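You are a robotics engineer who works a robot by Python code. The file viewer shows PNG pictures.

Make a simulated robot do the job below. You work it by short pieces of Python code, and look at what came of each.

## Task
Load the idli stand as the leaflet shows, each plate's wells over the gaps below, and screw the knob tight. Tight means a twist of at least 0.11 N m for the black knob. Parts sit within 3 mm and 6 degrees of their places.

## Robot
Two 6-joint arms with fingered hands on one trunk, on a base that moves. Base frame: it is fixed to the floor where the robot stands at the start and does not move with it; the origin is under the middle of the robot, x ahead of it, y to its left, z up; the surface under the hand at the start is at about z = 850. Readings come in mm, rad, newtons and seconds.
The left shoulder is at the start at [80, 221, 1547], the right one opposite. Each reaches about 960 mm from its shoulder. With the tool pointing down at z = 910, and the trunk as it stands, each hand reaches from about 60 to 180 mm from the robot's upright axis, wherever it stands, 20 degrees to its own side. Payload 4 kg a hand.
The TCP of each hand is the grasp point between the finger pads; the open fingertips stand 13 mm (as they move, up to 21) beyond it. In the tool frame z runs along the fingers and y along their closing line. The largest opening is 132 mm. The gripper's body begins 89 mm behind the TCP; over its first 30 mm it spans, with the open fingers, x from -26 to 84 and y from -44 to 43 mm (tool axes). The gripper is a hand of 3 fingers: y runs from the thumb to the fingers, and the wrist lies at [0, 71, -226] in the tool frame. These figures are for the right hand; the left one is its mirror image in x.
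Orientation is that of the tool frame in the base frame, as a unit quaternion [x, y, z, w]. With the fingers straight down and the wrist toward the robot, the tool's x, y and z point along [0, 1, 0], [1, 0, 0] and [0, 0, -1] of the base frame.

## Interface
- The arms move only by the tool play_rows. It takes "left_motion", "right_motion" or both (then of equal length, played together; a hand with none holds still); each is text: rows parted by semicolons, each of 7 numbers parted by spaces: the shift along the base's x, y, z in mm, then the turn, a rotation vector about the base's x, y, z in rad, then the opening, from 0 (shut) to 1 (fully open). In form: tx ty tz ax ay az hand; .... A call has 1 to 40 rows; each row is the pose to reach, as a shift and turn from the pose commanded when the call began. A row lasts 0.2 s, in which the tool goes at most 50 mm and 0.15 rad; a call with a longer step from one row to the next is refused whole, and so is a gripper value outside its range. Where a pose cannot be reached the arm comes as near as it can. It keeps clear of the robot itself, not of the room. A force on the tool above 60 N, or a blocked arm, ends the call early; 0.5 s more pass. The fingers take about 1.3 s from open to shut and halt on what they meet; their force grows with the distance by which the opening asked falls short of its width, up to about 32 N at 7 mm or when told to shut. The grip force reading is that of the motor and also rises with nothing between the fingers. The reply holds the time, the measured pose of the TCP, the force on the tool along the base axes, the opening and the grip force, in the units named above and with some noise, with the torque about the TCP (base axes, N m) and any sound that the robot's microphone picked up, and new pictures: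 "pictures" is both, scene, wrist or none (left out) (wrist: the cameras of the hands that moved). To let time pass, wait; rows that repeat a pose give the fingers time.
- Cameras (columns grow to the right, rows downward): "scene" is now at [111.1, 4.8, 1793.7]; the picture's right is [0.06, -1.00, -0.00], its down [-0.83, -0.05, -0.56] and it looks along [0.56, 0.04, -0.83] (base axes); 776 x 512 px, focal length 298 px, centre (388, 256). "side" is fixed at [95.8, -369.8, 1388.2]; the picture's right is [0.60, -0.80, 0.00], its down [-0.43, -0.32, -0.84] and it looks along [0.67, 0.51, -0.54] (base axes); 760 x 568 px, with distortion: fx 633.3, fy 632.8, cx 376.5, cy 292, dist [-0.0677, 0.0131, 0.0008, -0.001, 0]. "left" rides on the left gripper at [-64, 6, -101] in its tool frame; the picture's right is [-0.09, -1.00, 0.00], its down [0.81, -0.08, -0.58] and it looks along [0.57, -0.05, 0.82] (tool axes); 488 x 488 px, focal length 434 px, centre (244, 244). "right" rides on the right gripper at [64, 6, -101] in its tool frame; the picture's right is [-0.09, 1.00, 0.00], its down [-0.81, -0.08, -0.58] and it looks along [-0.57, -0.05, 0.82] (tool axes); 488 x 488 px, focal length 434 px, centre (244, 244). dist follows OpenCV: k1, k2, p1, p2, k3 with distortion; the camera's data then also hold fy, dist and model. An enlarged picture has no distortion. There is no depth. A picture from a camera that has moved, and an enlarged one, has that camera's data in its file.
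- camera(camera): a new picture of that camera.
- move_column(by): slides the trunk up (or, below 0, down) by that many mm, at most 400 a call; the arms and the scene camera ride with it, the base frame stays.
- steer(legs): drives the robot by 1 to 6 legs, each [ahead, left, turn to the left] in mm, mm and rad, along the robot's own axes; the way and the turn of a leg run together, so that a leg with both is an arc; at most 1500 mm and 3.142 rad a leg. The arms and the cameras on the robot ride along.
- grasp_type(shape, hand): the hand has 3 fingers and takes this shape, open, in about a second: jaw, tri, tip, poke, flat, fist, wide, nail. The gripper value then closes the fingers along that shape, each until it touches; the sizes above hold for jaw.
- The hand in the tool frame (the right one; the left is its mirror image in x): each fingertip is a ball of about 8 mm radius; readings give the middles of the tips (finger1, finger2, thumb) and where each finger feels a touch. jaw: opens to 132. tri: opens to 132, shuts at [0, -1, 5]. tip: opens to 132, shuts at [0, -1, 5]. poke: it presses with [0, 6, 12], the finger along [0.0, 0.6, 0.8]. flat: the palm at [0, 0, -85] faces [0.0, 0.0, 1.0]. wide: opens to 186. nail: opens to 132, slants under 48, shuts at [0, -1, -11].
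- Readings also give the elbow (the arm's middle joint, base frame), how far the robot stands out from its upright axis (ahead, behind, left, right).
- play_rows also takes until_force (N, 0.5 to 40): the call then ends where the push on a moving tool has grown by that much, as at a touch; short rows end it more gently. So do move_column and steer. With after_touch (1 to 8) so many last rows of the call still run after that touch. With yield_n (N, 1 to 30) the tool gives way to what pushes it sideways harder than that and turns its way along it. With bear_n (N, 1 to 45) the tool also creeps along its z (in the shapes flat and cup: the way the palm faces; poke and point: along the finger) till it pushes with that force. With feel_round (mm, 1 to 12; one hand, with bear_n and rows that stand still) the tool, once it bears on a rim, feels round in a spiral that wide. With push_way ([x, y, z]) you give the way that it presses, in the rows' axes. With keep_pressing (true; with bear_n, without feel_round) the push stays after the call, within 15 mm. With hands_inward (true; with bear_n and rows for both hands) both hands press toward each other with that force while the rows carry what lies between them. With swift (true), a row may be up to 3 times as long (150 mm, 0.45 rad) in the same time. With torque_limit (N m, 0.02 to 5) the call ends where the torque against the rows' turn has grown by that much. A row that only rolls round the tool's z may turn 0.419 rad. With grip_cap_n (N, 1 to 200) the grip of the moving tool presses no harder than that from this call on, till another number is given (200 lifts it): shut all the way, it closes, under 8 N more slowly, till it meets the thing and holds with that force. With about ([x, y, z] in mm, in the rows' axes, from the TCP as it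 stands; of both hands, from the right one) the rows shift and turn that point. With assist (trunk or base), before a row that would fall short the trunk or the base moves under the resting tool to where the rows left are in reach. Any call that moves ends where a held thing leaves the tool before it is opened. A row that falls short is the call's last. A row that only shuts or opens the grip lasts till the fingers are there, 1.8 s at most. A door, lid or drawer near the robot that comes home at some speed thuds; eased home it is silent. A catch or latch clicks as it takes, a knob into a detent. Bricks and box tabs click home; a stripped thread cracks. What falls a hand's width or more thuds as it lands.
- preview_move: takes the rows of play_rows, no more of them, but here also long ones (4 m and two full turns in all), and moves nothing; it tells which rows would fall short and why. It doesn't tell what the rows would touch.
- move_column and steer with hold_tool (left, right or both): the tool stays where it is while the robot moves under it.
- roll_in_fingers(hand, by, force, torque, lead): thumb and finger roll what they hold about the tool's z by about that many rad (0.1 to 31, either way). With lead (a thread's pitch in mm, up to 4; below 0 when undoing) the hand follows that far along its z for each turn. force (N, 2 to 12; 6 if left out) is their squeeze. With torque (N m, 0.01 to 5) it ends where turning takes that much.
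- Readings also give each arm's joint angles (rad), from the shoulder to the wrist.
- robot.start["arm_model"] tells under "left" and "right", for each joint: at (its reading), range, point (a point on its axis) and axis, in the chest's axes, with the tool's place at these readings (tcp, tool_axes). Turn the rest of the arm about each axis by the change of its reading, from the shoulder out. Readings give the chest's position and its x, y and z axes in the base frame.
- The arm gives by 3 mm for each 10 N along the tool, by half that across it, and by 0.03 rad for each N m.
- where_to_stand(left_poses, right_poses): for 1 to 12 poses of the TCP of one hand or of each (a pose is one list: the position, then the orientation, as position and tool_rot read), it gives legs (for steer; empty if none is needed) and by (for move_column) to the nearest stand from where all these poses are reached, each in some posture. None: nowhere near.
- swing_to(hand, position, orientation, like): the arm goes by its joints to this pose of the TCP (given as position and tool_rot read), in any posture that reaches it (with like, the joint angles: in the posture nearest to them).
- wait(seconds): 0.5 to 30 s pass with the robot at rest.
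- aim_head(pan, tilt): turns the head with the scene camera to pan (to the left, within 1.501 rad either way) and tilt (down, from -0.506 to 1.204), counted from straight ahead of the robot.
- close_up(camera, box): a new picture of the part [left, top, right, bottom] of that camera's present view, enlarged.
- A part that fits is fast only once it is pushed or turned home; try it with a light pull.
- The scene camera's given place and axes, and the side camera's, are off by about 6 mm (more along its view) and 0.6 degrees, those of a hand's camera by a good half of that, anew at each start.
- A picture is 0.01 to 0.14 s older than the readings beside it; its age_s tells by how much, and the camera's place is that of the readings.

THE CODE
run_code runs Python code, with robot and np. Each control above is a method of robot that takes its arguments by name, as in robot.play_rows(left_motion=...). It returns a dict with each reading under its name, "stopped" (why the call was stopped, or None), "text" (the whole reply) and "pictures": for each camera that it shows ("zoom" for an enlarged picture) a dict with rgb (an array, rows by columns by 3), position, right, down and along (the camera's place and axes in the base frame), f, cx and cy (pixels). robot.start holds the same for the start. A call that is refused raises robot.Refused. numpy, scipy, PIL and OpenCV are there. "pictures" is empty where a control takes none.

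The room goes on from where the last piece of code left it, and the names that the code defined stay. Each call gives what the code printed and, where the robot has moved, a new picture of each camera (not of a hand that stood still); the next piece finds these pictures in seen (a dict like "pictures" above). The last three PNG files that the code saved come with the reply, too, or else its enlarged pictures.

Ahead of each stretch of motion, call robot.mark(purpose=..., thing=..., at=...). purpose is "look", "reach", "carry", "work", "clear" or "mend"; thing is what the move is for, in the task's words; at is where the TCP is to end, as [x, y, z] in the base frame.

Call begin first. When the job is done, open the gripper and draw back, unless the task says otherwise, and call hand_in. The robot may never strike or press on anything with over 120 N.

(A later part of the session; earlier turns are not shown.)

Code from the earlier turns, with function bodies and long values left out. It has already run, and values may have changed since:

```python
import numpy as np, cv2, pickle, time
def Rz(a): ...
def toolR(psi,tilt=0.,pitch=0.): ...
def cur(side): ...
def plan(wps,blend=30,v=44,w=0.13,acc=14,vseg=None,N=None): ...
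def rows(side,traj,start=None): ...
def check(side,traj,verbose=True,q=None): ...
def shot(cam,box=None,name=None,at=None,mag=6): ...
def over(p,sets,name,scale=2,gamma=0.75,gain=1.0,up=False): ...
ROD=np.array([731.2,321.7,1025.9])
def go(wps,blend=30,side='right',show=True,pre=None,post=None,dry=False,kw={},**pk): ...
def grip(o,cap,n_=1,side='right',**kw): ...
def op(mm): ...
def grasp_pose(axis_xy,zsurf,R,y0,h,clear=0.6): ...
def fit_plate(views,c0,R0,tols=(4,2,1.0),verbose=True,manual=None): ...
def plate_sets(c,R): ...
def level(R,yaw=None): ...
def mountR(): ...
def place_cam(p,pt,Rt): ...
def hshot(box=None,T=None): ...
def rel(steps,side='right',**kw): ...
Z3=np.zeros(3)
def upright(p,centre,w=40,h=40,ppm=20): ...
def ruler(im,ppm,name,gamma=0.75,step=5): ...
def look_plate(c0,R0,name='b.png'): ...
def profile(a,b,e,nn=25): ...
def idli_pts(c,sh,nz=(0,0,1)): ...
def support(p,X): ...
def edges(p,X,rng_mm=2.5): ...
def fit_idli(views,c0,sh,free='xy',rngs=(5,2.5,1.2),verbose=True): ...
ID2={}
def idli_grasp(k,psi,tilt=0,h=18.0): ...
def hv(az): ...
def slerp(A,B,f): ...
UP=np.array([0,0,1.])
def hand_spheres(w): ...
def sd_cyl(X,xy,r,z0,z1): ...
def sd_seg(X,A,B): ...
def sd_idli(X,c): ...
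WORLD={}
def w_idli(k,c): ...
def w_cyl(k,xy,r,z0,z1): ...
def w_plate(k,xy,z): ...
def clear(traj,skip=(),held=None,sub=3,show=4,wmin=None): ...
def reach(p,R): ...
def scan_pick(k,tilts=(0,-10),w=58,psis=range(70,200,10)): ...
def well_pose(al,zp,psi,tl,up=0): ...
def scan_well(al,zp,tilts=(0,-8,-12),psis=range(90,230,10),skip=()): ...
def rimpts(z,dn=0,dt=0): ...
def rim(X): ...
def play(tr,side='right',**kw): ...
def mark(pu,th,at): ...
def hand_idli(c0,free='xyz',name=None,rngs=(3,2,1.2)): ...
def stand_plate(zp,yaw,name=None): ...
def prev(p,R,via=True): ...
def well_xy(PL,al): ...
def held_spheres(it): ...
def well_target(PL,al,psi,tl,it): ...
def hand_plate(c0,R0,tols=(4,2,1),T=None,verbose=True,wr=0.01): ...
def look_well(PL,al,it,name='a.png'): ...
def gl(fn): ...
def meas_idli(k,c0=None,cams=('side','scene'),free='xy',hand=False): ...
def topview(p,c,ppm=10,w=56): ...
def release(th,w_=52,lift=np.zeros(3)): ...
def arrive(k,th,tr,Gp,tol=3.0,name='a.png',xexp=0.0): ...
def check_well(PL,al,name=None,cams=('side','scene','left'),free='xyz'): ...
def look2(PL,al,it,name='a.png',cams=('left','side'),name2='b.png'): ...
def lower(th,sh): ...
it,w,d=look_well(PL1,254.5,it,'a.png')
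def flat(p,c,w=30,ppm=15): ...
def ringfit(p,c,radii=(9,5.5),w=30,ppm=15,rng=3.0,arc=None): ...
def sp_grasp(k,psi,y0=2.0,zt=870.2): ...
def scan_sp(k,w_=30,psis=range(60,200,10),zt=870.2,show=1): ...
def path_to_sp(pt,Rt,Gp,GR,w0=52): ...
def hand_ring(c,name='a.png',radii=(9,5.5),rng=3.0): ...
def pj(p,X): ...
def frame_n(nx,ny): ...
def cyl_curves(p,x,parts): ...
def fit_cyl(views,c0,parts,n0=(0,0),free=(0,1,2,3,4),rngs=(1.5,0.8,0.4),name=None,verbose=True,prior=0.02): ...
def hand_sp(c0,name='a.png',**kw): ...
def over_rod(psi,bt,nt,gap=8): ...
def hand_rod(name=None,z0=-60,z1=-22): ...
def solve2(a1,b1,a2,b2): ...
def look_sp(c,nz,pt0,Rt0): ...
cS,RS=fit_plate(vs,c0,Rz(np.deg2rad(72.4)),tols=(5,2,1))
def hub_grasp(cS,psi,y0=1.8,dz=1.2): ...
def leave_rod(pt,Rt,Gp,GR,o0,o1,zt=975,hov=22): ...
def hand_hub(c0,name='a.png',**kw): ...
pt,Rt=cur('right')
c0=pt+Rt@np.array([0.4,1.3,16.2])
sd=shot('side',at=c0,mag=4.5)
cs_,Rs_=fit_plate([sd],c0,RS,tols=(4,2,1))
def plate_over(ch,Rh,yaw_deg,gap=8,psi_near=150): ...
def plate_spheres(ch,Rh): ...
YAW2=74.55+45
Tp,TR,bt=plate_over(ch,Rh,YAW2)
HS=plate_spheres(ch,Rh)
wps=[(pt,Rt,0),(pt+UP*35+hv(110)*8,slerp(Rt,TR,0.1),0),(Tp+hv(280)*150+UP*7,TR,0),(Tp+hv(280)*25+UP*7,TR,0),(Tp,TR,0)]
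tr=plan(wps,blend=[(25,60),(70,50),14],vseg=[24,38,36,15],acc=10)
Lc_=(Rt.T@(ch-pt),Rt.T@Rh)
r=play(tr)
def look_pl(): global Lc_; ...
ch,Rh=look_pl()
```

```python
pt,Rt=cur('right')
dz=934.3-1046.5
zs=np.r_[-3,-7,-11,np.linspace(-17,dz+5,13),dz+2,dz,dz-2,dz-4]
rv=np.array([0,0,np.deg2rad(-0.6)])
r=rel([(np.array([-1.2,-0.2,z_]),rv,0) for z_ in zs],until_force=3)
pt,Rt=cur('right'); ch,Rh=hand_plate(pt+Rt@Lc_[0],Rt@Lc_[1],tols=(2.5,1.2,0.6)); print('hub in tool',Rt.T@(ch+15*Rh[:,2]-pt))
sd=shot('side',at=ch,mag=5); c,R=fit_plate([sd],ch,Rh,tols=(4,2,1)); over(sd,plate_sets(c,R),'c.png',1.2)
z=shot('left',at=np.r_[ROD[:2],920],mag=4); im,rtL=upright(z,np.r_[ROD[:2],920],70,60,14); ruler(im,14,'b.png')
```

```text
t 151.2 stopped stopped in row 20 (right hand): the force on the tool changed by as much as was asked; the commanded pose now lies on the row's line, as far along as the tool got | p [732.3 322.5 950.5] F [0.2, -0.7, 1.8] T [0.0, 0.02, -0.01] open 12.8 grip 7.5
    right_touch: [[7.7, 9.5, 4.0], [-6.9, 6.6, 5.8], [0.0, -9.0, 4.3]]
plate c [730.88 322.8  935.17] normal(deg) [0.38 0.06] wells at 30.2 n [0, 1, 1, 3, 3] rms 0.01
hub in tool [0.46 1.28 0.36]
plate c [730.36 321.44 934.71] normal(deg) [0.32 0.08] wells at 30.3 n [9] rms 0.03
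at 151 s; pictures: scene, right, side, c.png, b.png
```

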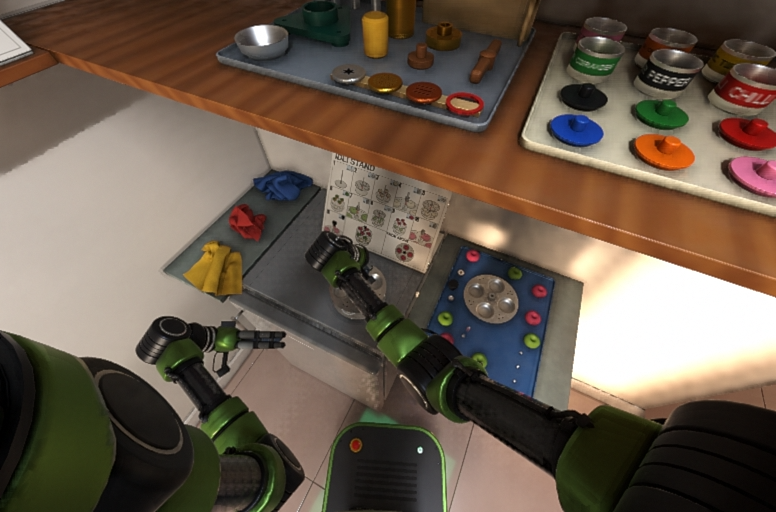

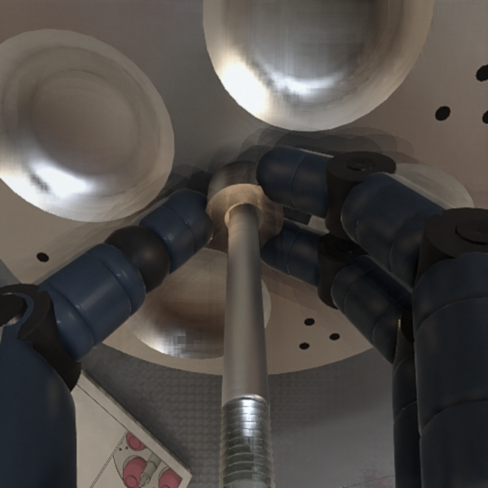

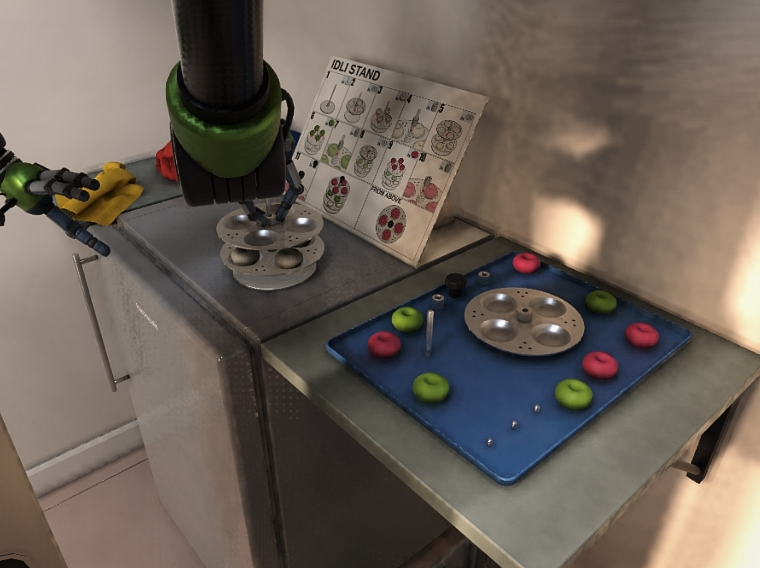

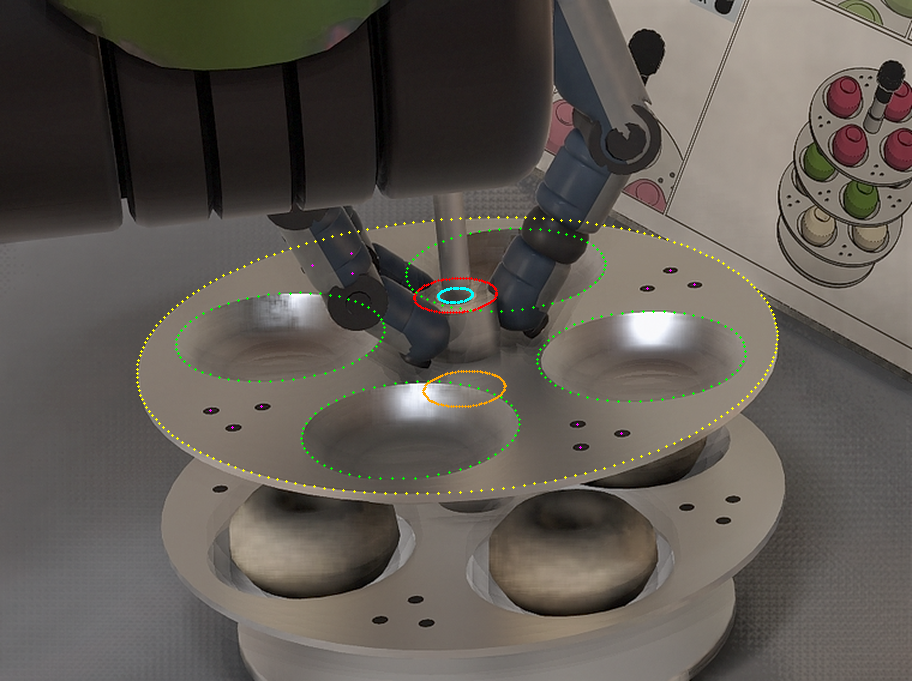

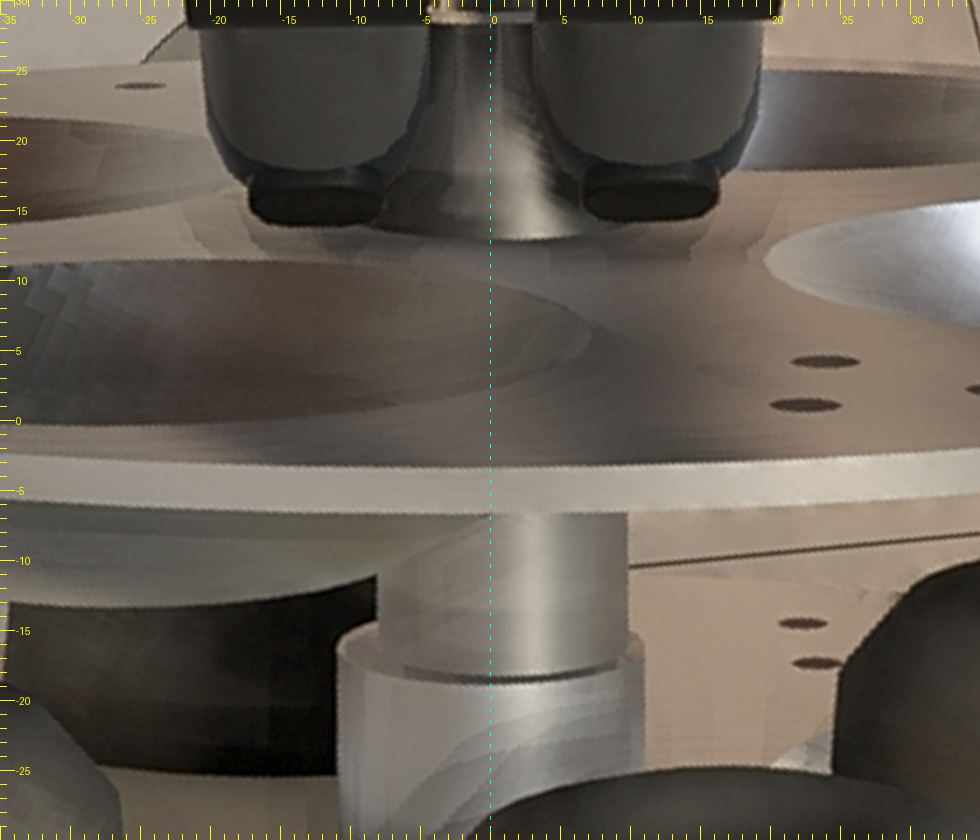

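```python
r=release('plate',34,UP*0.6)
pt,Rt=cur('right'); ch,Rh=hand_plate(ch,Rh,tols=(2.5,1.2,0.6))
sd=shot('side',at=ch,mag=5); c,R=fit_plate([sd],ch,Rh,tols=(4,2,1))
w_plate('P2',ROD[:2],934.4); print(list(WORLD))
for k in ('G1','G2','G3','G4'):
    x,vs=meas_idli(k,cams=('side','scene') if k in('G3','G4') else ('side','scene'))
    ID2[k]=x[:3].copy(); w_idli(k,ID2[k])
for k in ('G1','G2','G3','G4'): scan_pick(k,tilts=(0,-5,-10),w=58,psis=range(60,200,10))
```

```text
t 152.8 stopped None | p [732.1 322.4 950.9] F [-0.2, 0.2, 0.3] T [-0.03, 0.01, 0.0] open 34.4 grip 0.0
plate c [730.5  322.18 935.73] normal(deg) [ 0.46 -0.25] wells at 30.4 n [0, 1, 1, 3, 3] rms 0.13
plate c [730.53 321.8  934.43] normal(deg) [0.04 0.06] wells at 30.4 n [10] rms 0.02
['G1', 'R1', 'G2', 'G3', 'R2', 'R3', 'R4', 'G4', 'p2', 'p3', 'p1', 'tall', 'spA', 'spB', 'knob', 'knobneck', 'stackB', 'stackBhub', 'rod', 'P1', 'P1hub', 'floor', 'wall', 'rim', 'leaflet', 'I1a', 'I1b', 'I1c', 'I1d', 'S1', 'P2', 'P2hub']
idli [721.01  43.2  866.17]   inl 143 of 144 med 0.11
   G1 [721.01  43.2  866.17] moved [-0.04  0.03  0.  ]
idli [615.53 -64.91 866.13]   inl 115 of 144 med 0.13
   G2 [615.53 -64.91 866.13] moved [-0.05  0.05  0.  ]
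idli [ 710.54 -213.24  865.95]   inl 137 of 144 med 0.09
   G3 [ 710.54 -213.24  865.95] moved [-0.06  0.04  0.  ]
idli [ 935.89 -165.67  866.02]   inl 135 of 144 med 0.10
   G4 [ 935.89 -165.67  866.02] moved [-0.05  0.05  0.  ]
G1 0 110:-1(rim) 120:-1(rim) 130:-0(rim) 140:4(rim) 150:5(R1) 160:1(R1) 170:-0(R1) 180:1(R1)
G1 -5 100:-1(rim) 110:-1(rim) 120:-0(rim) 130:0(rim) 140:4(rim) 150:4(R1) 160:0(R1) 170:-1(R1) 180:0(R1)
G1 -10 100:0(rim) 110:0(rim) 120:1(rim) 130:1(rim) 140:4(rim) 150:3(R1) 160:-0(R1) 170:-2(R1) 180:-0(R1)
G2 0 100:7(rim) 110:3(rim) 120:-1(rim) 130:-1(rim) 140:-1(rim) 150:-1(rim) 160:-1(rim) 170:-1(rim)
G2 -5 90:12(rim) 100:7(rim) 110:3(rim) 120:-1(rim) 130:-2(rim) 140:-2(rim) 150:-2(rim) 160:-2(rim) 170:-2(rim)
G2 -10 90:12(rim) 100:7(rim) 110:3(rim) 120:-0(rim) 130:-2(rim) 140:-2(rim) 150:-2(rim) 160:-2(rim)
G3 0 70:0(rim) 80:0(rim) 90:0(rim) 100:-1(rim) 110:-2(rim) 120:-2(rim) 130:2(rim) 140:7(p1) 150:7(p1)
G3 -5 70:0(rim) 80:0(rim) 90:0(rim) 100:-2(rim) 110:-2(rim) 120:-3(rim) 130:2(rim) 140:6(p1)
G3 -10 60:0(rim) 70:0(rim) 80:0(rim) 90:0(rim) 100:-1(rim) 110:-3(rim) 120:-2(rim) 130:3(rim) 140:6(p1)
G4 0 90:13(stackB) 100:9(stackB) 110:6(stackB) 120:3(rim) 130:-2(rim) 140:-2(rim) 150:-2(rim) 160:-1(rim)
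G4 -5 70:14(rim) 80:18(stackB) 90:13(stackB) 100:8(stackB) 110:5(stackB) 120:2(rim) 130:-2(rim) 140:-3(rim) 150:-3(rim) 160:-1(rim)
G4 -10 60:8(rim) 70:13(rim) 80:18(stackB) 90:12(stackB) 100:7(stackB) 110:4(stackB) 120:2(rim) 130:-2(rim) 140:-3(rim) 150:-3(rim) 160:-1(rim)
at 153 s; pictures: scene, right, side, 763_zoom.png, 765_zoom.png, 767_zoom.png
```

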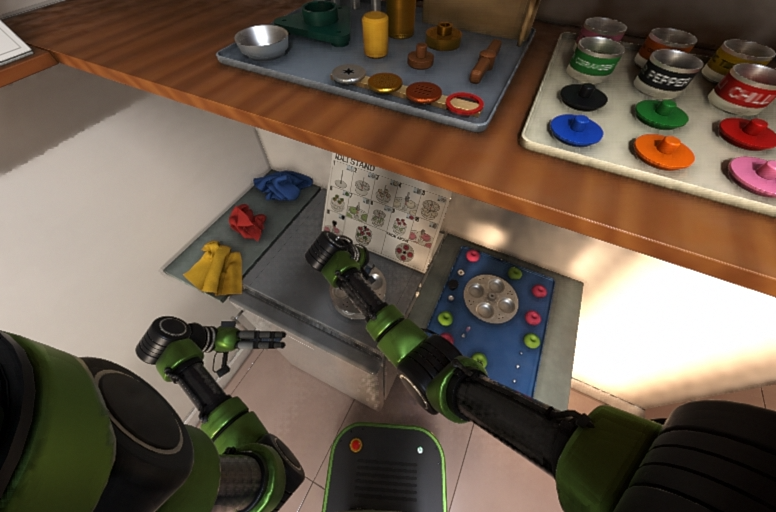

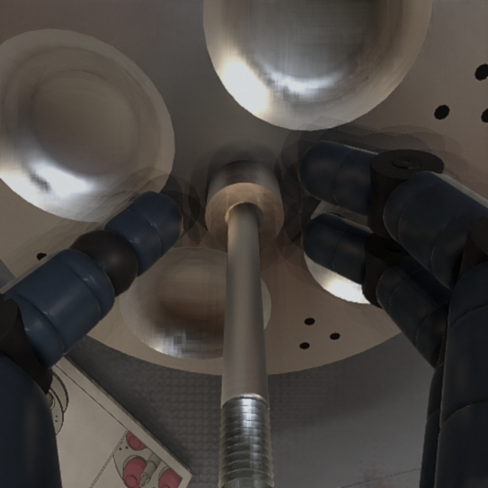

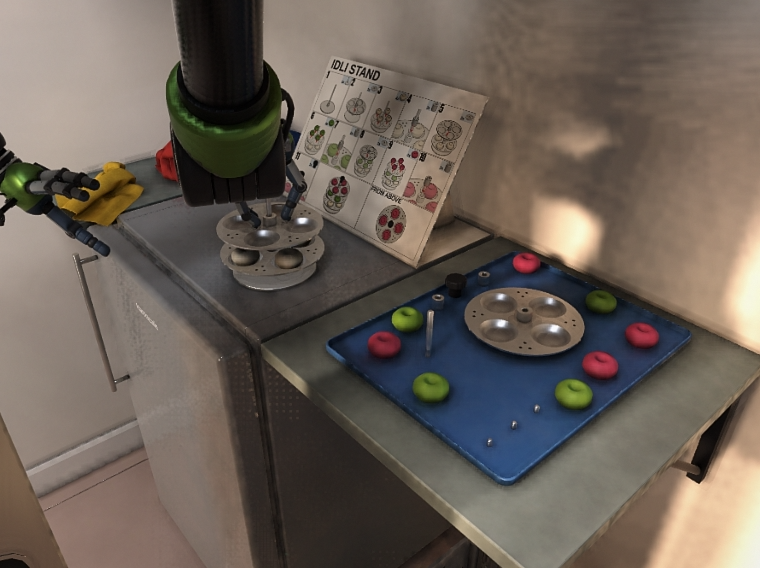

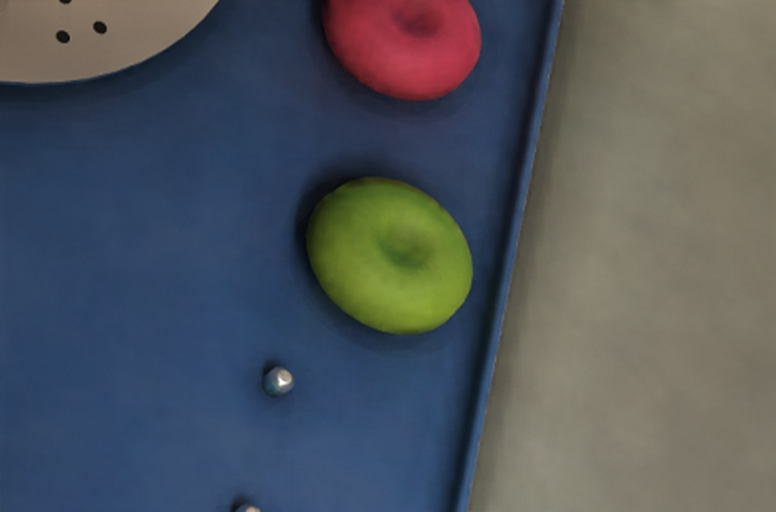

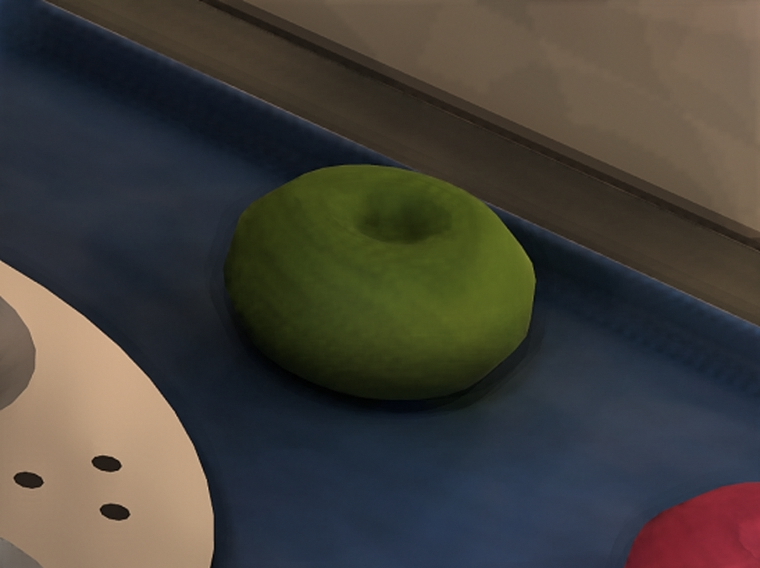

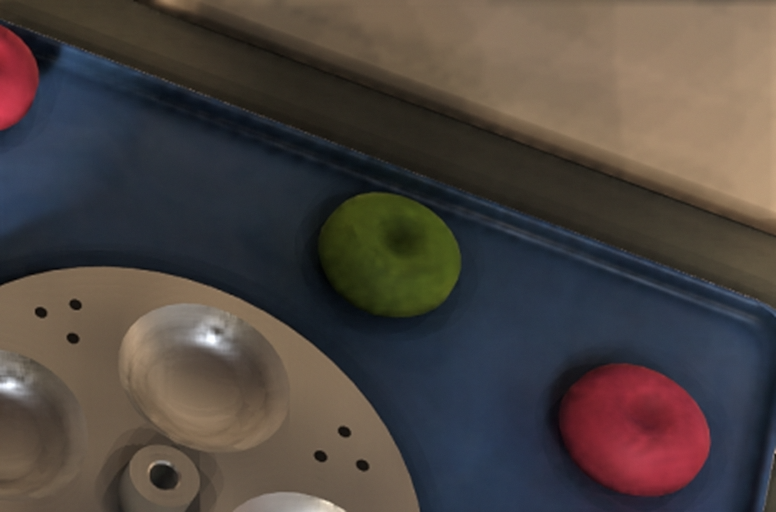

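```python
PL2=(np.array([730.7,321.8,934.4]),30.4)
def scan_level(PL,tag,tilts=(0,-5),psis=range(115,215,10)):
    for k in range(4):
        al=PL[1]+90*k
        for tl in tilts:
            s=[]
            for psi in psis:
                p,R=well_target(PL,al,psi,tl,np.array([0.3,1.2,10.3])); m,q=reach(p,R); m2,_=reach(p+UP*50,R)
                if min(m,m2)<0.05 or q[3]<0.3 or q[6]>0: continue
                o=clear([(p+UP*45,R,op(53)),(p,R,op(53))],skip=(tag,),sub=4,show=0)[0]
                S_,N=hand_spheres(53); X=p+S_[:,:3]@R.T; nb=[]
                for j in (1,-1):
                    w_idli('tmp',well_xy(PL,al+90*j)+UP*2.6); nb.append((WORLD['tmp'](X)-S_[:,3]).min()); WORLD.pop('tmp')
                s.append('%d:%.0f|%.0f,%.0f'%(psi,o[0],nb[0],nb[1]))
            print('%.0f'%al,tl,'  '.join(s))
scan_level(PL2,'P2')
for k,ps in (('G1',range(138,156,3)),('G3',range(132,160,4))): scan_pick(k,tilts=(0,),w=56,psis=ps)
```

```text
30 0 115:22|15,18  125:21|10,24  135:23|7,31  145:17|5,37  155:11|6,43  165:5|8,38  175:-1|6,32  185:-6|5,26  195:-12|6,20  205:-8|9,15
30 -5 115:22|14,18  125:21|9,24  135:21|6,30  145:15|4,37  155:9|5,43  165:3|8,38  175:-3|6,32  185:-10|6,26  195:-13|7,20  205:-4|10,14
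120 0 125:-11|24,18  135:-3|31,13  145:3|37,8  155:9|43,5  165:16|38,4  175:22|32,5  185:28|26,8  195:25|20,13  205:22|15,18
120 -5 125:-15|24,19  135:-8|30,13  145:-1|37,9  155:6|43,5  165:13|38,4  175:17|32,5  185:20|26,8  195:23|20,12  205:22|14,18
210 0 135:30|13,19  145:28|8,25  155:22|5,31  165:16|4,37  175:9|5,43  185:3|8,37  195:-3|13,31  205:-11|18,24
210 -5 135:31|13,20  145:29|9,26  155:22|5,32  165:16|4,38  175:10|5,44  185:3|8,38  195:-2|12,31  205:-7|18,25
300 0 125:-6|14,10  135:-13|19,7  145:-7|25,5  155:-2|31,6  165:4|37,8  175:10|43,6  185:16|37,5  195:22|31,6  205:28|24,9
300 -5 115:-4|10,14  125:-12|15,9  135:-10|20,6  145:-5|26,4  155:-1|32,5  165:5|38,8  175:11|44,6  185:17|38,6  195:23|31,7  205:29|25,10
G1 0 138:3(rim) 141:5(rim) 144:6(rim) 147:7(R1) 150:5(R1) 153:4(R1)
G3 0 132:4(rim) 136:6(rim) 140:7(p1) 144:9(p1) 148:9(p1)
at 153 s; pictures: none, as the robot has not moved
```

```python
def psi_of(R): return np.rad2deg(np.arctan2(R[1,1],R[0,1]))%360
def showtr(tr):
    for p,R,o in tr: print(p,'%.0f %.0f'%(psi_of(R),o*132))
def prevw(tr): print(robot.preview_move(right_motion=rows('right',tr))['text'].split('\n')[0][:300])
pt,Rt=cur('right'); Gp,GR=idli_grasp('G1',146,0,19.0); ax=Rt[:,0]*[1,1,0]
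wps=[(pt,Rt,op(34)),(pt+UP*22+ax*6,Rt,op(44)),(pt+UP*32+ax*60,Rt,op(56)),(Gp+UP*102+hv(100)*20,GR,op(56)),(Gp+UP*32,GR,op(56)),(Gp,GR,op(56))]
tr=plan(wps,blend=[12,(25,50),(70,40),12],vseg=[20,34,44,32,16]); showtr(tr)
clear(tr,skip=('floor','P2'),show=6); o=check('right',tr)
```

```text
[730.81 320.45 959.48] 147 38
[725.32 312.13 973.34] 147 45
[712.29 292.39 978.45] 147 51
[703.28 262.34 981.63] 147 55
[703.48 224.66 981.92] 146 56
[707.52 181.16 981.03] 146 56
[711.56 137.66 980.14] 146 56
[715.47  96.28 976.33] 146 56
[718.49  66.74 964.11] 146 56
[720.35  52.09 942.65] 146 56
[721.59  45.08 917.61] 146 56
[722.02  42.63 901.38] 146 56
[722.04  42.51 885.49] 146 56
[722.04  42.51 876.6 ] 146 56
   clear: G1-f1tip 6.5 @13.0; rim-f2nail 7.2 @13.0; R1-f1tip 7.4 @13.0; P2hub-thtip 9.2 @0.0; rod-thtip 15.3 @0.0; spB-thtip 23.0 @13.0
right 14 rows; max err 0.0 min margin 0.27 max dq 0.13 min elbow 1.16 end q [-0.31 -0.03  0.    1.67 -0.62 -1.32 -2.01]
at 153 s; pictures: none, as the robot has not moved
```

```python
wps=[(pt,Rt,op(34)),(pt+UP*22+ax*6,Rt,op(44)),(pt+UP*32+ax*60,Rt,op(56)),(Gp+UP*102+hv(100)*4,GR,op(56)),(Gp+UP*32,GR,op(56)),(Gp,GR,op(56))]
tr=plan(wps,blend=[12,(25,50),(70,40),12],vseg=[20,34,44,32,16])
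clear(tr,skip=('floor','P2'),show=3)
x,itc=arrive('G1','green idli',tr,Gp)
c,R=stand_plate(934.4,30.4,'b.png')
```

```text
clear: G1-f1tip 6.5 @14.0; rim-f2nail 7.2 @14.0; R1-f1tip 7.4 @14.0
right 15 rows; max err 0.0 min margin 0.27 max dq 0.13 min elbow 1.16 end q [-0.31 -0.03  0.    1.67 -0.62 -1.32 -2.01]
t 157.2 stopped None | p [722.8  42.5 877.8] F [0.1, 0.9, 0.0] T [0.0, -0.01, 0.02] open 55.2 grip 0.1
   off [ 0.76 -0.01  1.2 ] [-0.94  1.77  0.88]
idli [722.37  44.92 866.17]   inl 53 of 72 med 0.20
   idli in tool [-1.79  1.69 11.63]
plate c [730.56 321.87 934.83] normal(deg) [0.02 0.06] wells at 30.4 n [12, 0] rms 0.03
at 157 s; pictures: scene, right, side, a.png, b.png
```

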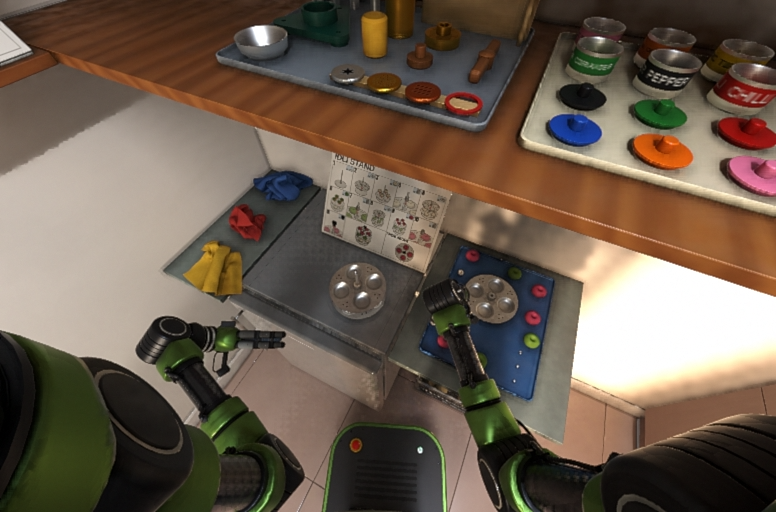

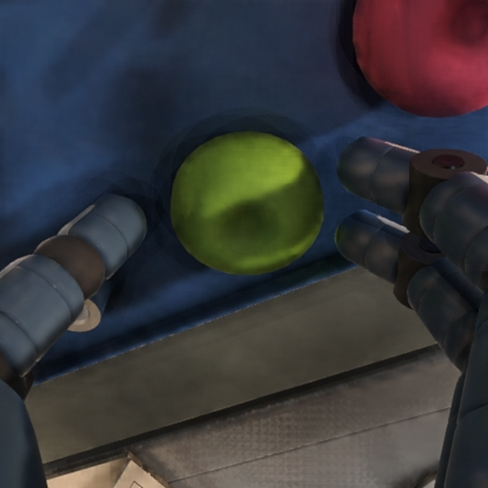

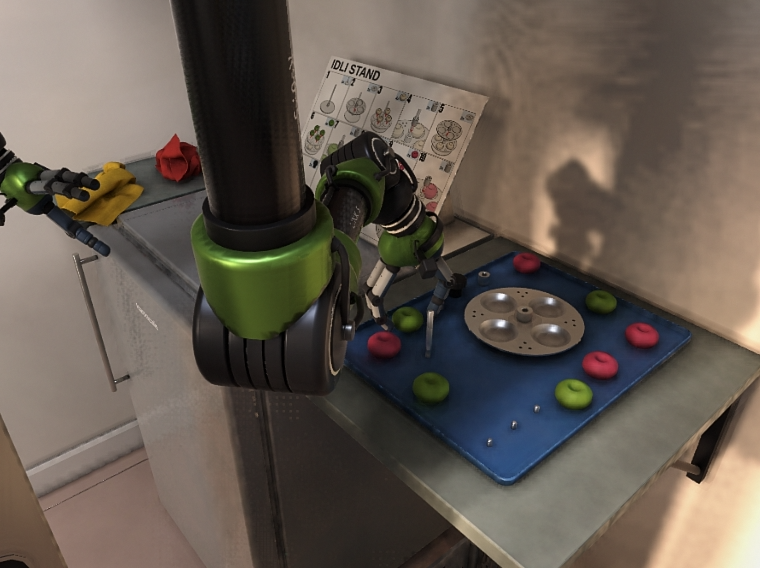

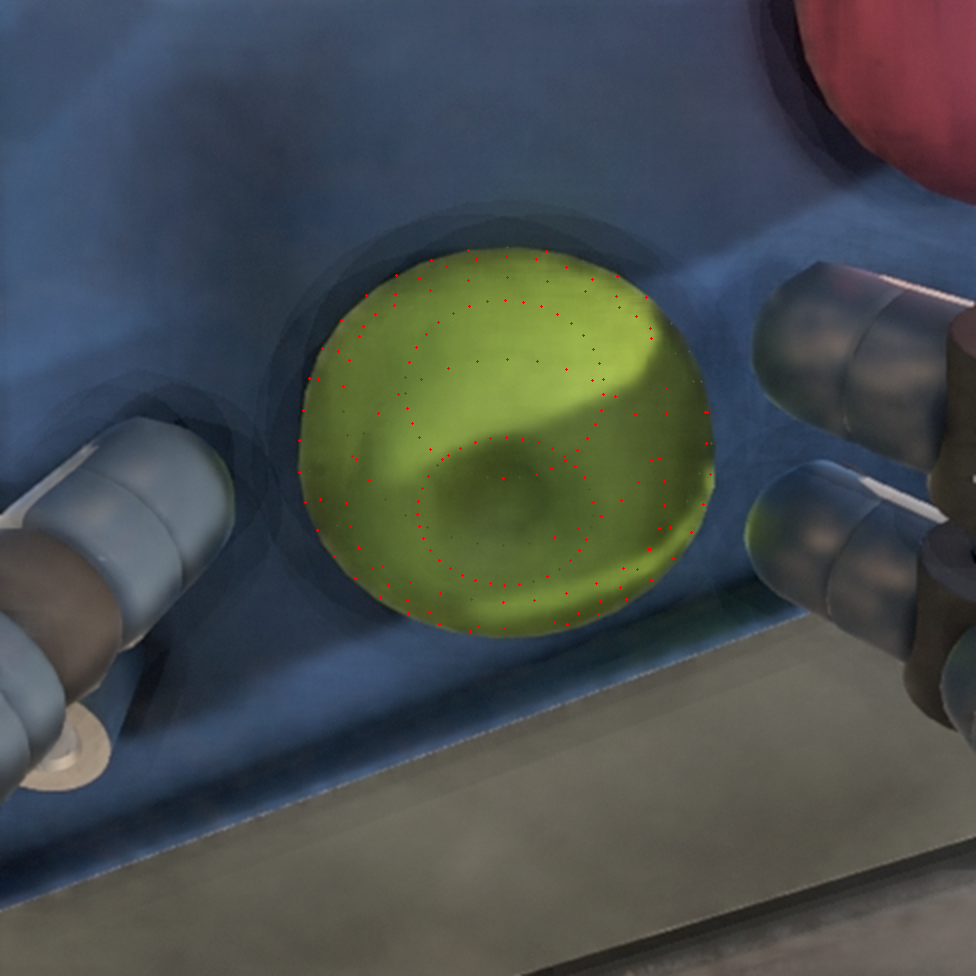

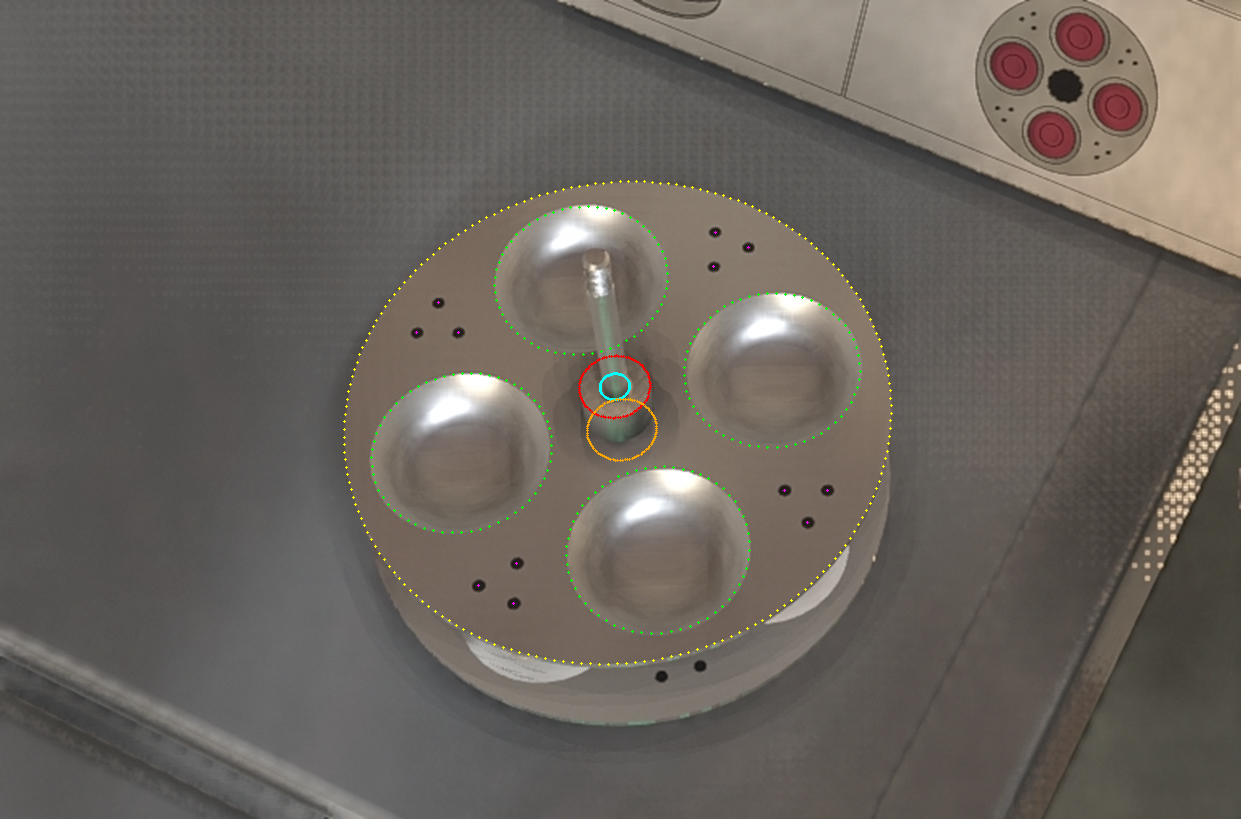

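```python
PL2=(np.array([730.6,321.85,934.5]),30.4)
def close_idli(k,x):
    global it,HS
    x=hand_idli(x[:3],'xyz'); pt,Rt=cur('right'); e=Rt.T@(x[:3]-pt)-np.array([0.2,1.2,10.3])
    assert np.abs(e).max()<4.5,e
    s_=Rt@(np.where(np.abs(e)>0.8,e*0.7,0))
    if np.abs(s_).max()>0: r=rel([(s_,Z3,0),(s_,Z3,0)],grip_cap_n=3.5)
    else: r=grip(0,3.5)
    x=hand_idli(x[:3],'xyz'); pt,Rt=cur('right'); it=Rt.T@(x[:3]-pt); HS=held_spheres(it); WORLD.pop(k,None); return r
r=close_idli('G1',x)
def carry_plan(PL,al,psi,tl,vias,blend,vseg,lift=55,drift=np.zeros(3),hold=False):
    pt,Rt=cur('right'); Tp,TR=well_target(PL,al,psi,tl,np.array([0.2,1.25,10.2]))
    wps=[(pt,Rt,0),(pt+UP*lift+drift,Rt,0)]+[(np.array(v,float),toolR(ps,tl),0) for v,ps in vias]+[(Tp+UP*27,TR,0),(Tp+UP*11,TR,0)]
    tr=plan(wps,blend=blend,vseg=vseg,w=0.14)
    clear(tr[2:],skip=('floor',),held=HS,show=5); clear(tr[:3],skip=('floor',),held=HS,show=3); check('right',tr)
    return ([(pt,Rt,0)] if hold else [])+tr,Tp
w0=well_xy(PL2,300.4)
tr,Tp=carry_plan(PL2,300.4,192,0,[(np.r_[w0[:2],1000]+hv(272)*85,180)],[(30,50),(70,45),10],[32,44,30,14],lift=62,hold=r['right_grip_force']<2.5); showtr(tr)
```

```text
idli [721.97  44.56 867.52]   inl 72 of 72 med 0.06
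   idli in tool [-1.26  1.83 10.28]
t 158.8 stopped None | p [723.1  41.7 876.8] F [0.2, -0.3, 0.2] T [0.0, -0.01, 0.01] open 38.5 grip 2.9
    right_touch: [[9.5, 21.8, 5.2], [-7.8, 21.2, 5.9], [0.4, -19.7, 4.9]]
idli [721.95  42.64 867.03]   inl 60 of 72 med 0.10
   idli in tool [-0.16  1.47  9.77]
   clear: P2-held 4.6 @10.0; P2hub-held 15.4 @10.0; rod-held 22.3 @10.0; S1-held 30.8 @10.0; I1d-held 39.3 @10.0
   clear: rim-held 16.9 @0.0; R1-f1 21.1 @0.0; spB-th 36.9 @0.0
right 13 rows; max err 0.0 min margin 0.45 max dq 0.09 min elbow 1.45 end q [-0.62  0.34  0.    1.45 -0.38 -1.21 -2.54]
[723.1   41.7  884.83] 146 0
[723.1   41.7  905.15] 146 0
[724.44  47.36 928.54] 147 0
[729.55  68.95 948.27] 152 0
[737.19 101.24 962.8 ] 159 0
[745.13 134.89 976.32] 167 0
[752.01 168.65 987.06] 174 0
[756.07 196.67 991.75] 180 0
[758.09 224.64 991.18] 184 0
[757.8  251.88 984.83] 188 0
[757.39 271.35 979.64] 191 0
[757.24 278.82 969.78] 192 0
[757.23 278.92 961.8 ] 192 0
at 159 s; pictures: scene, right, side, 777_zoom.png, 779_zoom.png
```

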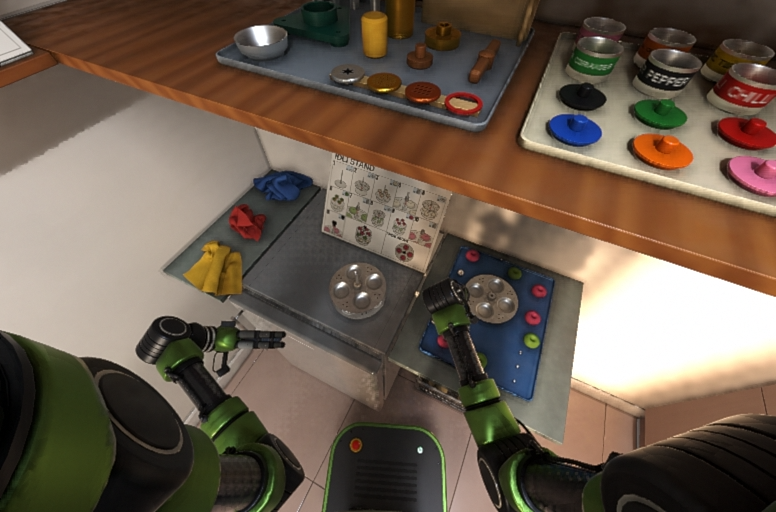

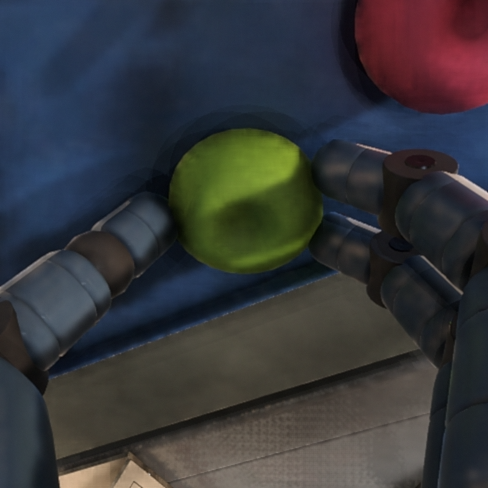

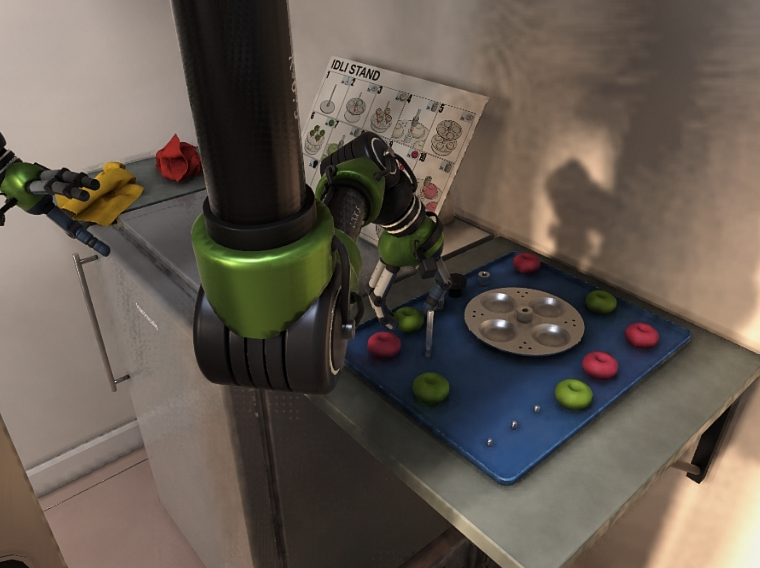

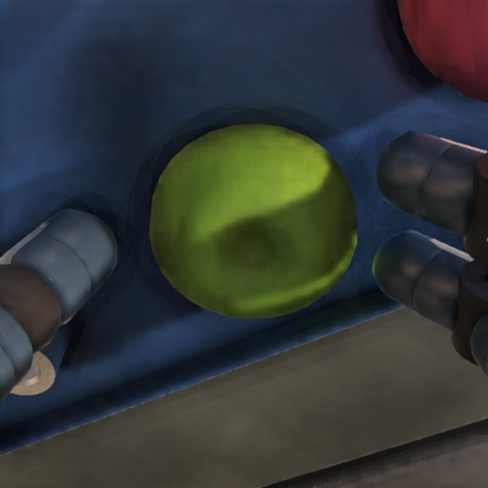

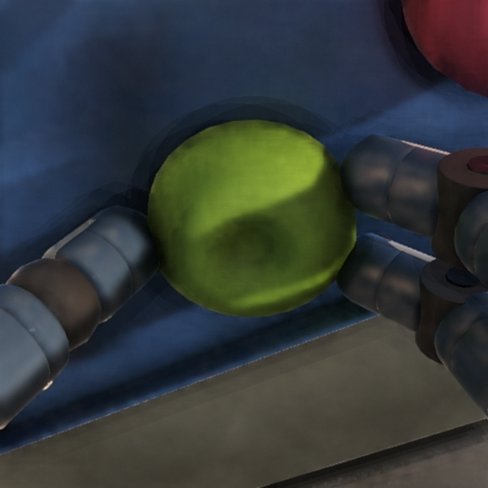

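```python
mark('carry','green idli',Tp)
r=play(tr)
it,d3,d=look2(PL2,300.4,it)
```

```text
right 13 rows; max err 0.0 min margin 0.45 max dq 0.09 min elbow 1.45 end q [-0.62  0.34  0.    1.45 -0.38 -1.21 -2.54]
t 162.4 stopped None | p [757.4 281.9 961. ] F [0.5, 0.1, -1.0] T [-0.02, -0.01, -0.01] open 37.8 grip 3.7
    right_touch: [[9.1, 22.0, 4.4], [-7.4, 21.3, 5.9], [1.4, -20.4, 4.7]]
   off [ 0.17  2.98 -0.8 ] [ 3.11 -2.52  0.31]
   3 cams: well - idli [ -0.23  -1.44 -16.94] tilt [-1.47  0.65]
   2 cams: well - idli [ -0.78  -0.47 -16.88]
idli [755.95 281.9  950.89]   inl 51 of 72 med 0.09
   idli in tool [-0.27  1.45 10.11]
plate c [730.92 324.39 934.17] normal(deg) [-0.01 -0.08] wells at 30.4 n [0, 3, 3, 2, 3] rms 0.11
   well - idli [  0.41  -0.9  -16.78] tcp over plate 26.9
   tcp read over plate 26.5  by reading [  0.1   -3.43 -16.39]
at 162 s; pictures: scene, right, side, b.png, a.png
```

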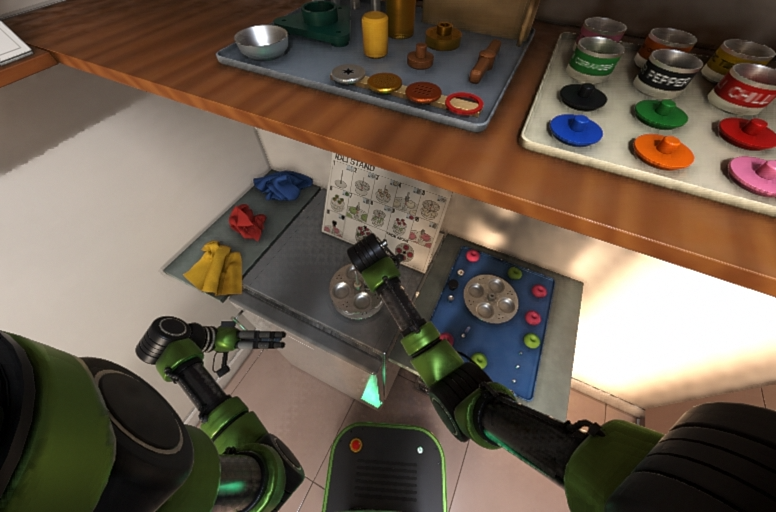

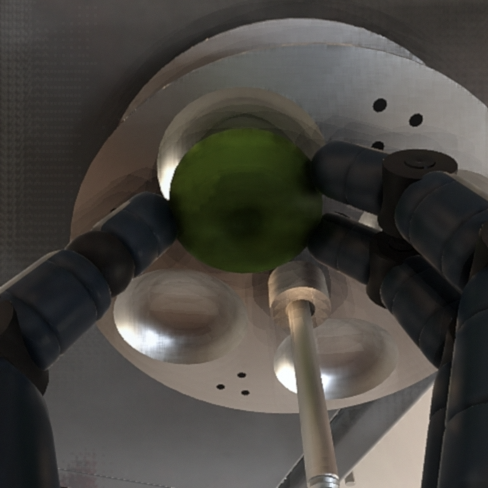

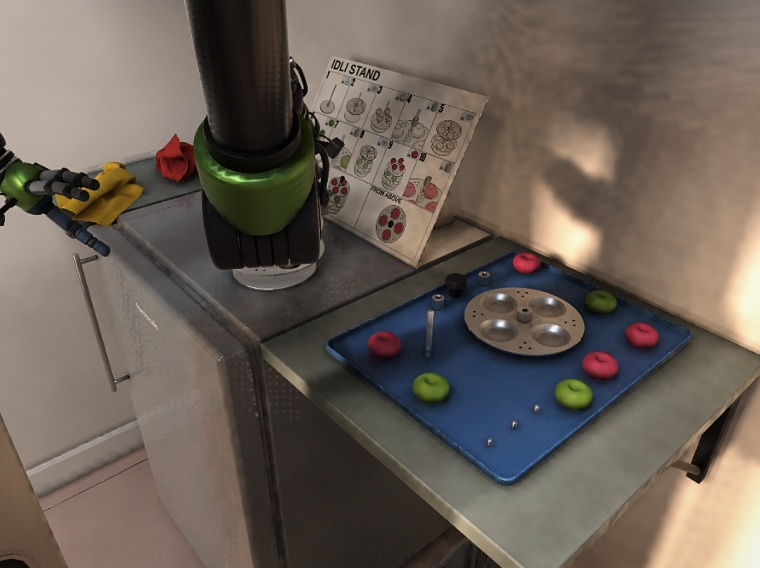

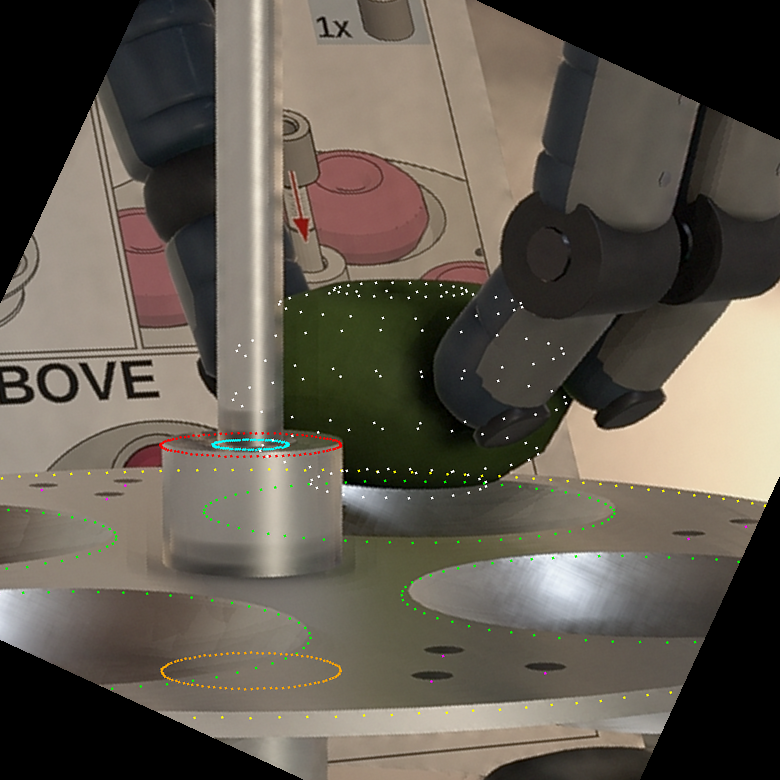

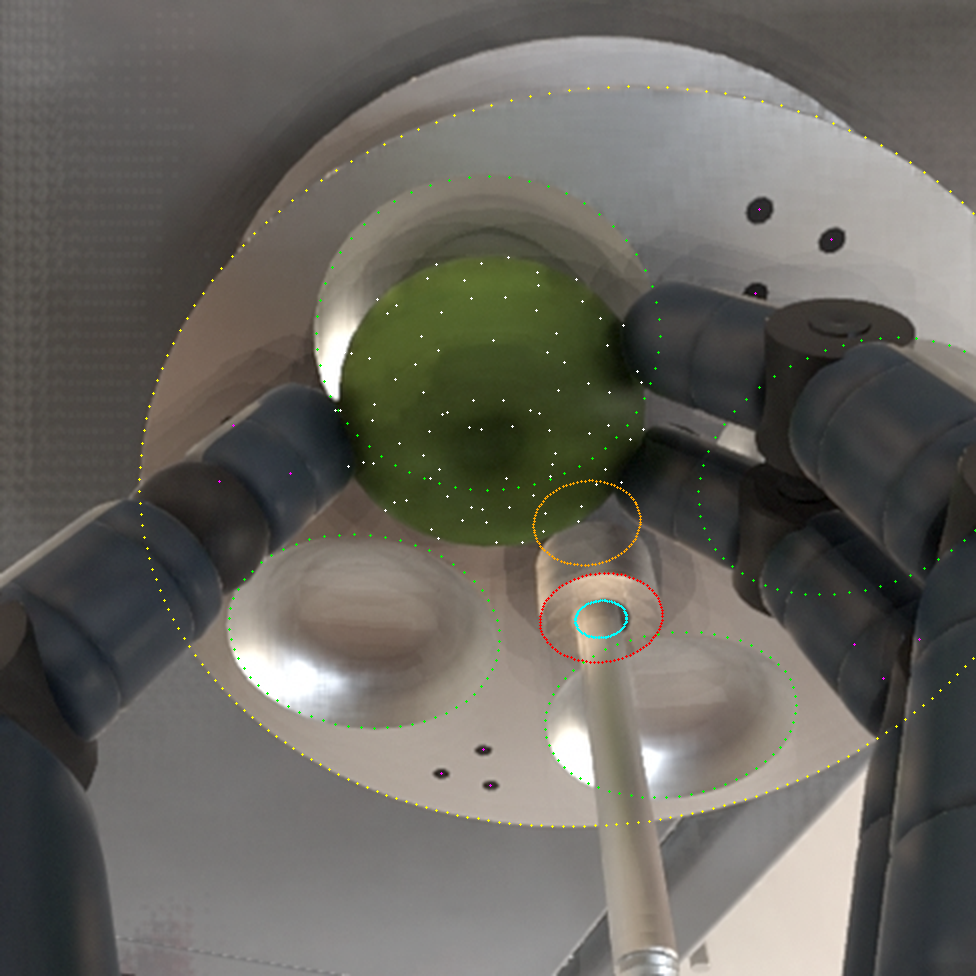

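```python
r=lower('green idli',[0.2,-0.7,-10.2])
it,w,d=look_well(PL2,300.4,it,'a.png')
def reach_plan(k,psi,tl,vias,blend,vseg,w_=56,h=19.0,up=45,drift=np.zeros(3),top=100,start=None):
    pt,Rt=cur('right') if start is None else start; Gp,GR=idli_grasp(k,psi,tl,h)
    wps=[(pt,Rt,op(52)),(pt+UP*up+drift,Rt,op(52))]+[(np.array(v,float),toolR(ps,t_),op(54)) for v,ps,t_ in vias]+[(Gp+UP*top,GR,op(w_)),(Gp+UP*32,GR,op(w_)),(Gp,GR,op(w_))]
    tr=plan(wps,blend=blend,vseg=vseg,w=0.14)
    clear(tr[:-4],skip=('floor','P2','P3'),show=5); clear(tr[-5:],skip=('floor',),show=4); check('right',tr); prevw(tr)
    return tr,Gp
w_idli('I2a',well_xy(PL2,300.4)+UP*2.6)
tr,Gp=reach_plan('G3',143,0,[([752,170,1000],178,0)],[(20,30),(50,70),(80,40),12],[28,44,44,32,16],up=38,drift=hv(290)*6,top=90); showtr(tr)
```

```text
t 163.6 stopped None | p [758.3 278.9 952.8] F [-0.4, 0.7, -1.6] T [-0.04, 0.05, -0.01] open 37.8 grip 3.6
    right_touch: [[8.9, 22.2, 5.9], [-7.9, 21.5, 6.3], [1.0, -19.4, 4.8]]
idli [756.88 278.87 942.73]   inl 59 of 72 med 0.06
   idli in tool [-0.24  1.42 10.06]
plate c [731.2  323.05 935.88] normal(deg) [-0.  0.] wells at 30.4 n [0, 2, 3, 2, 3] rms 0.01
   well - idli [-0.23  0.79 -6.85] tcp over plate 16.9
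   clear: I2a-f2tip 9.8 @0.0; P2hub-f2tip 22.1 @0.0; rod-f2tip 28.3 @0.0; S1-f2nail 38.7 @0.0; tall-f2nail 41.1 @9.0
   clear: G3-f1tip 6.6 @4.0; p1-f1nail 8.8 @4.0; rim-thnail 10.2 @4.0; R2-thtip 16.0 @4.0
right 19 rows; max err 0.0 min margin 0.27 max dq 0.12 min elbow 1.46 end q [ 0.42 -0.13  0.    1.78 -0.3  -1.01 -2.67]
every row is in reach
[758.78 277.58 961.66] 192 52
[759.61 272.54 980.62] 192 52
[758.64 252.55 992.12] 189 52
[755.7  215.83 995.9 ] 184 53
[751.84 172.12 997.44] 179 54
[747.57 128.43 996.01] 174 54
[743.03  84.88 992.6 ] 170 55
[738.45  41.36 988.81] 166 55
[733.86  -2.16 985.02] 162 55
[729.28 -45.68 981.24] 158 55
[724.69 -89.2  977.45] 154 55
[ 720.1  -132.72  973.67] 150 56
[ 715.95 -172.12  968.08] 147 56
[ 712.89 -201.17  957.35] 144 56
[ 711.57 -213.73  940.83] 143 56
[ 711.54 -213.99  918.33] 143 56
[ 711.54 -213.99  901.54] 143 56
[ 711.54 -213.99  885.57] 143 56
[ 711.54 -213.99  876.6 ] 143 56
at 164 s; pictures: scene, right, side, a.png
```

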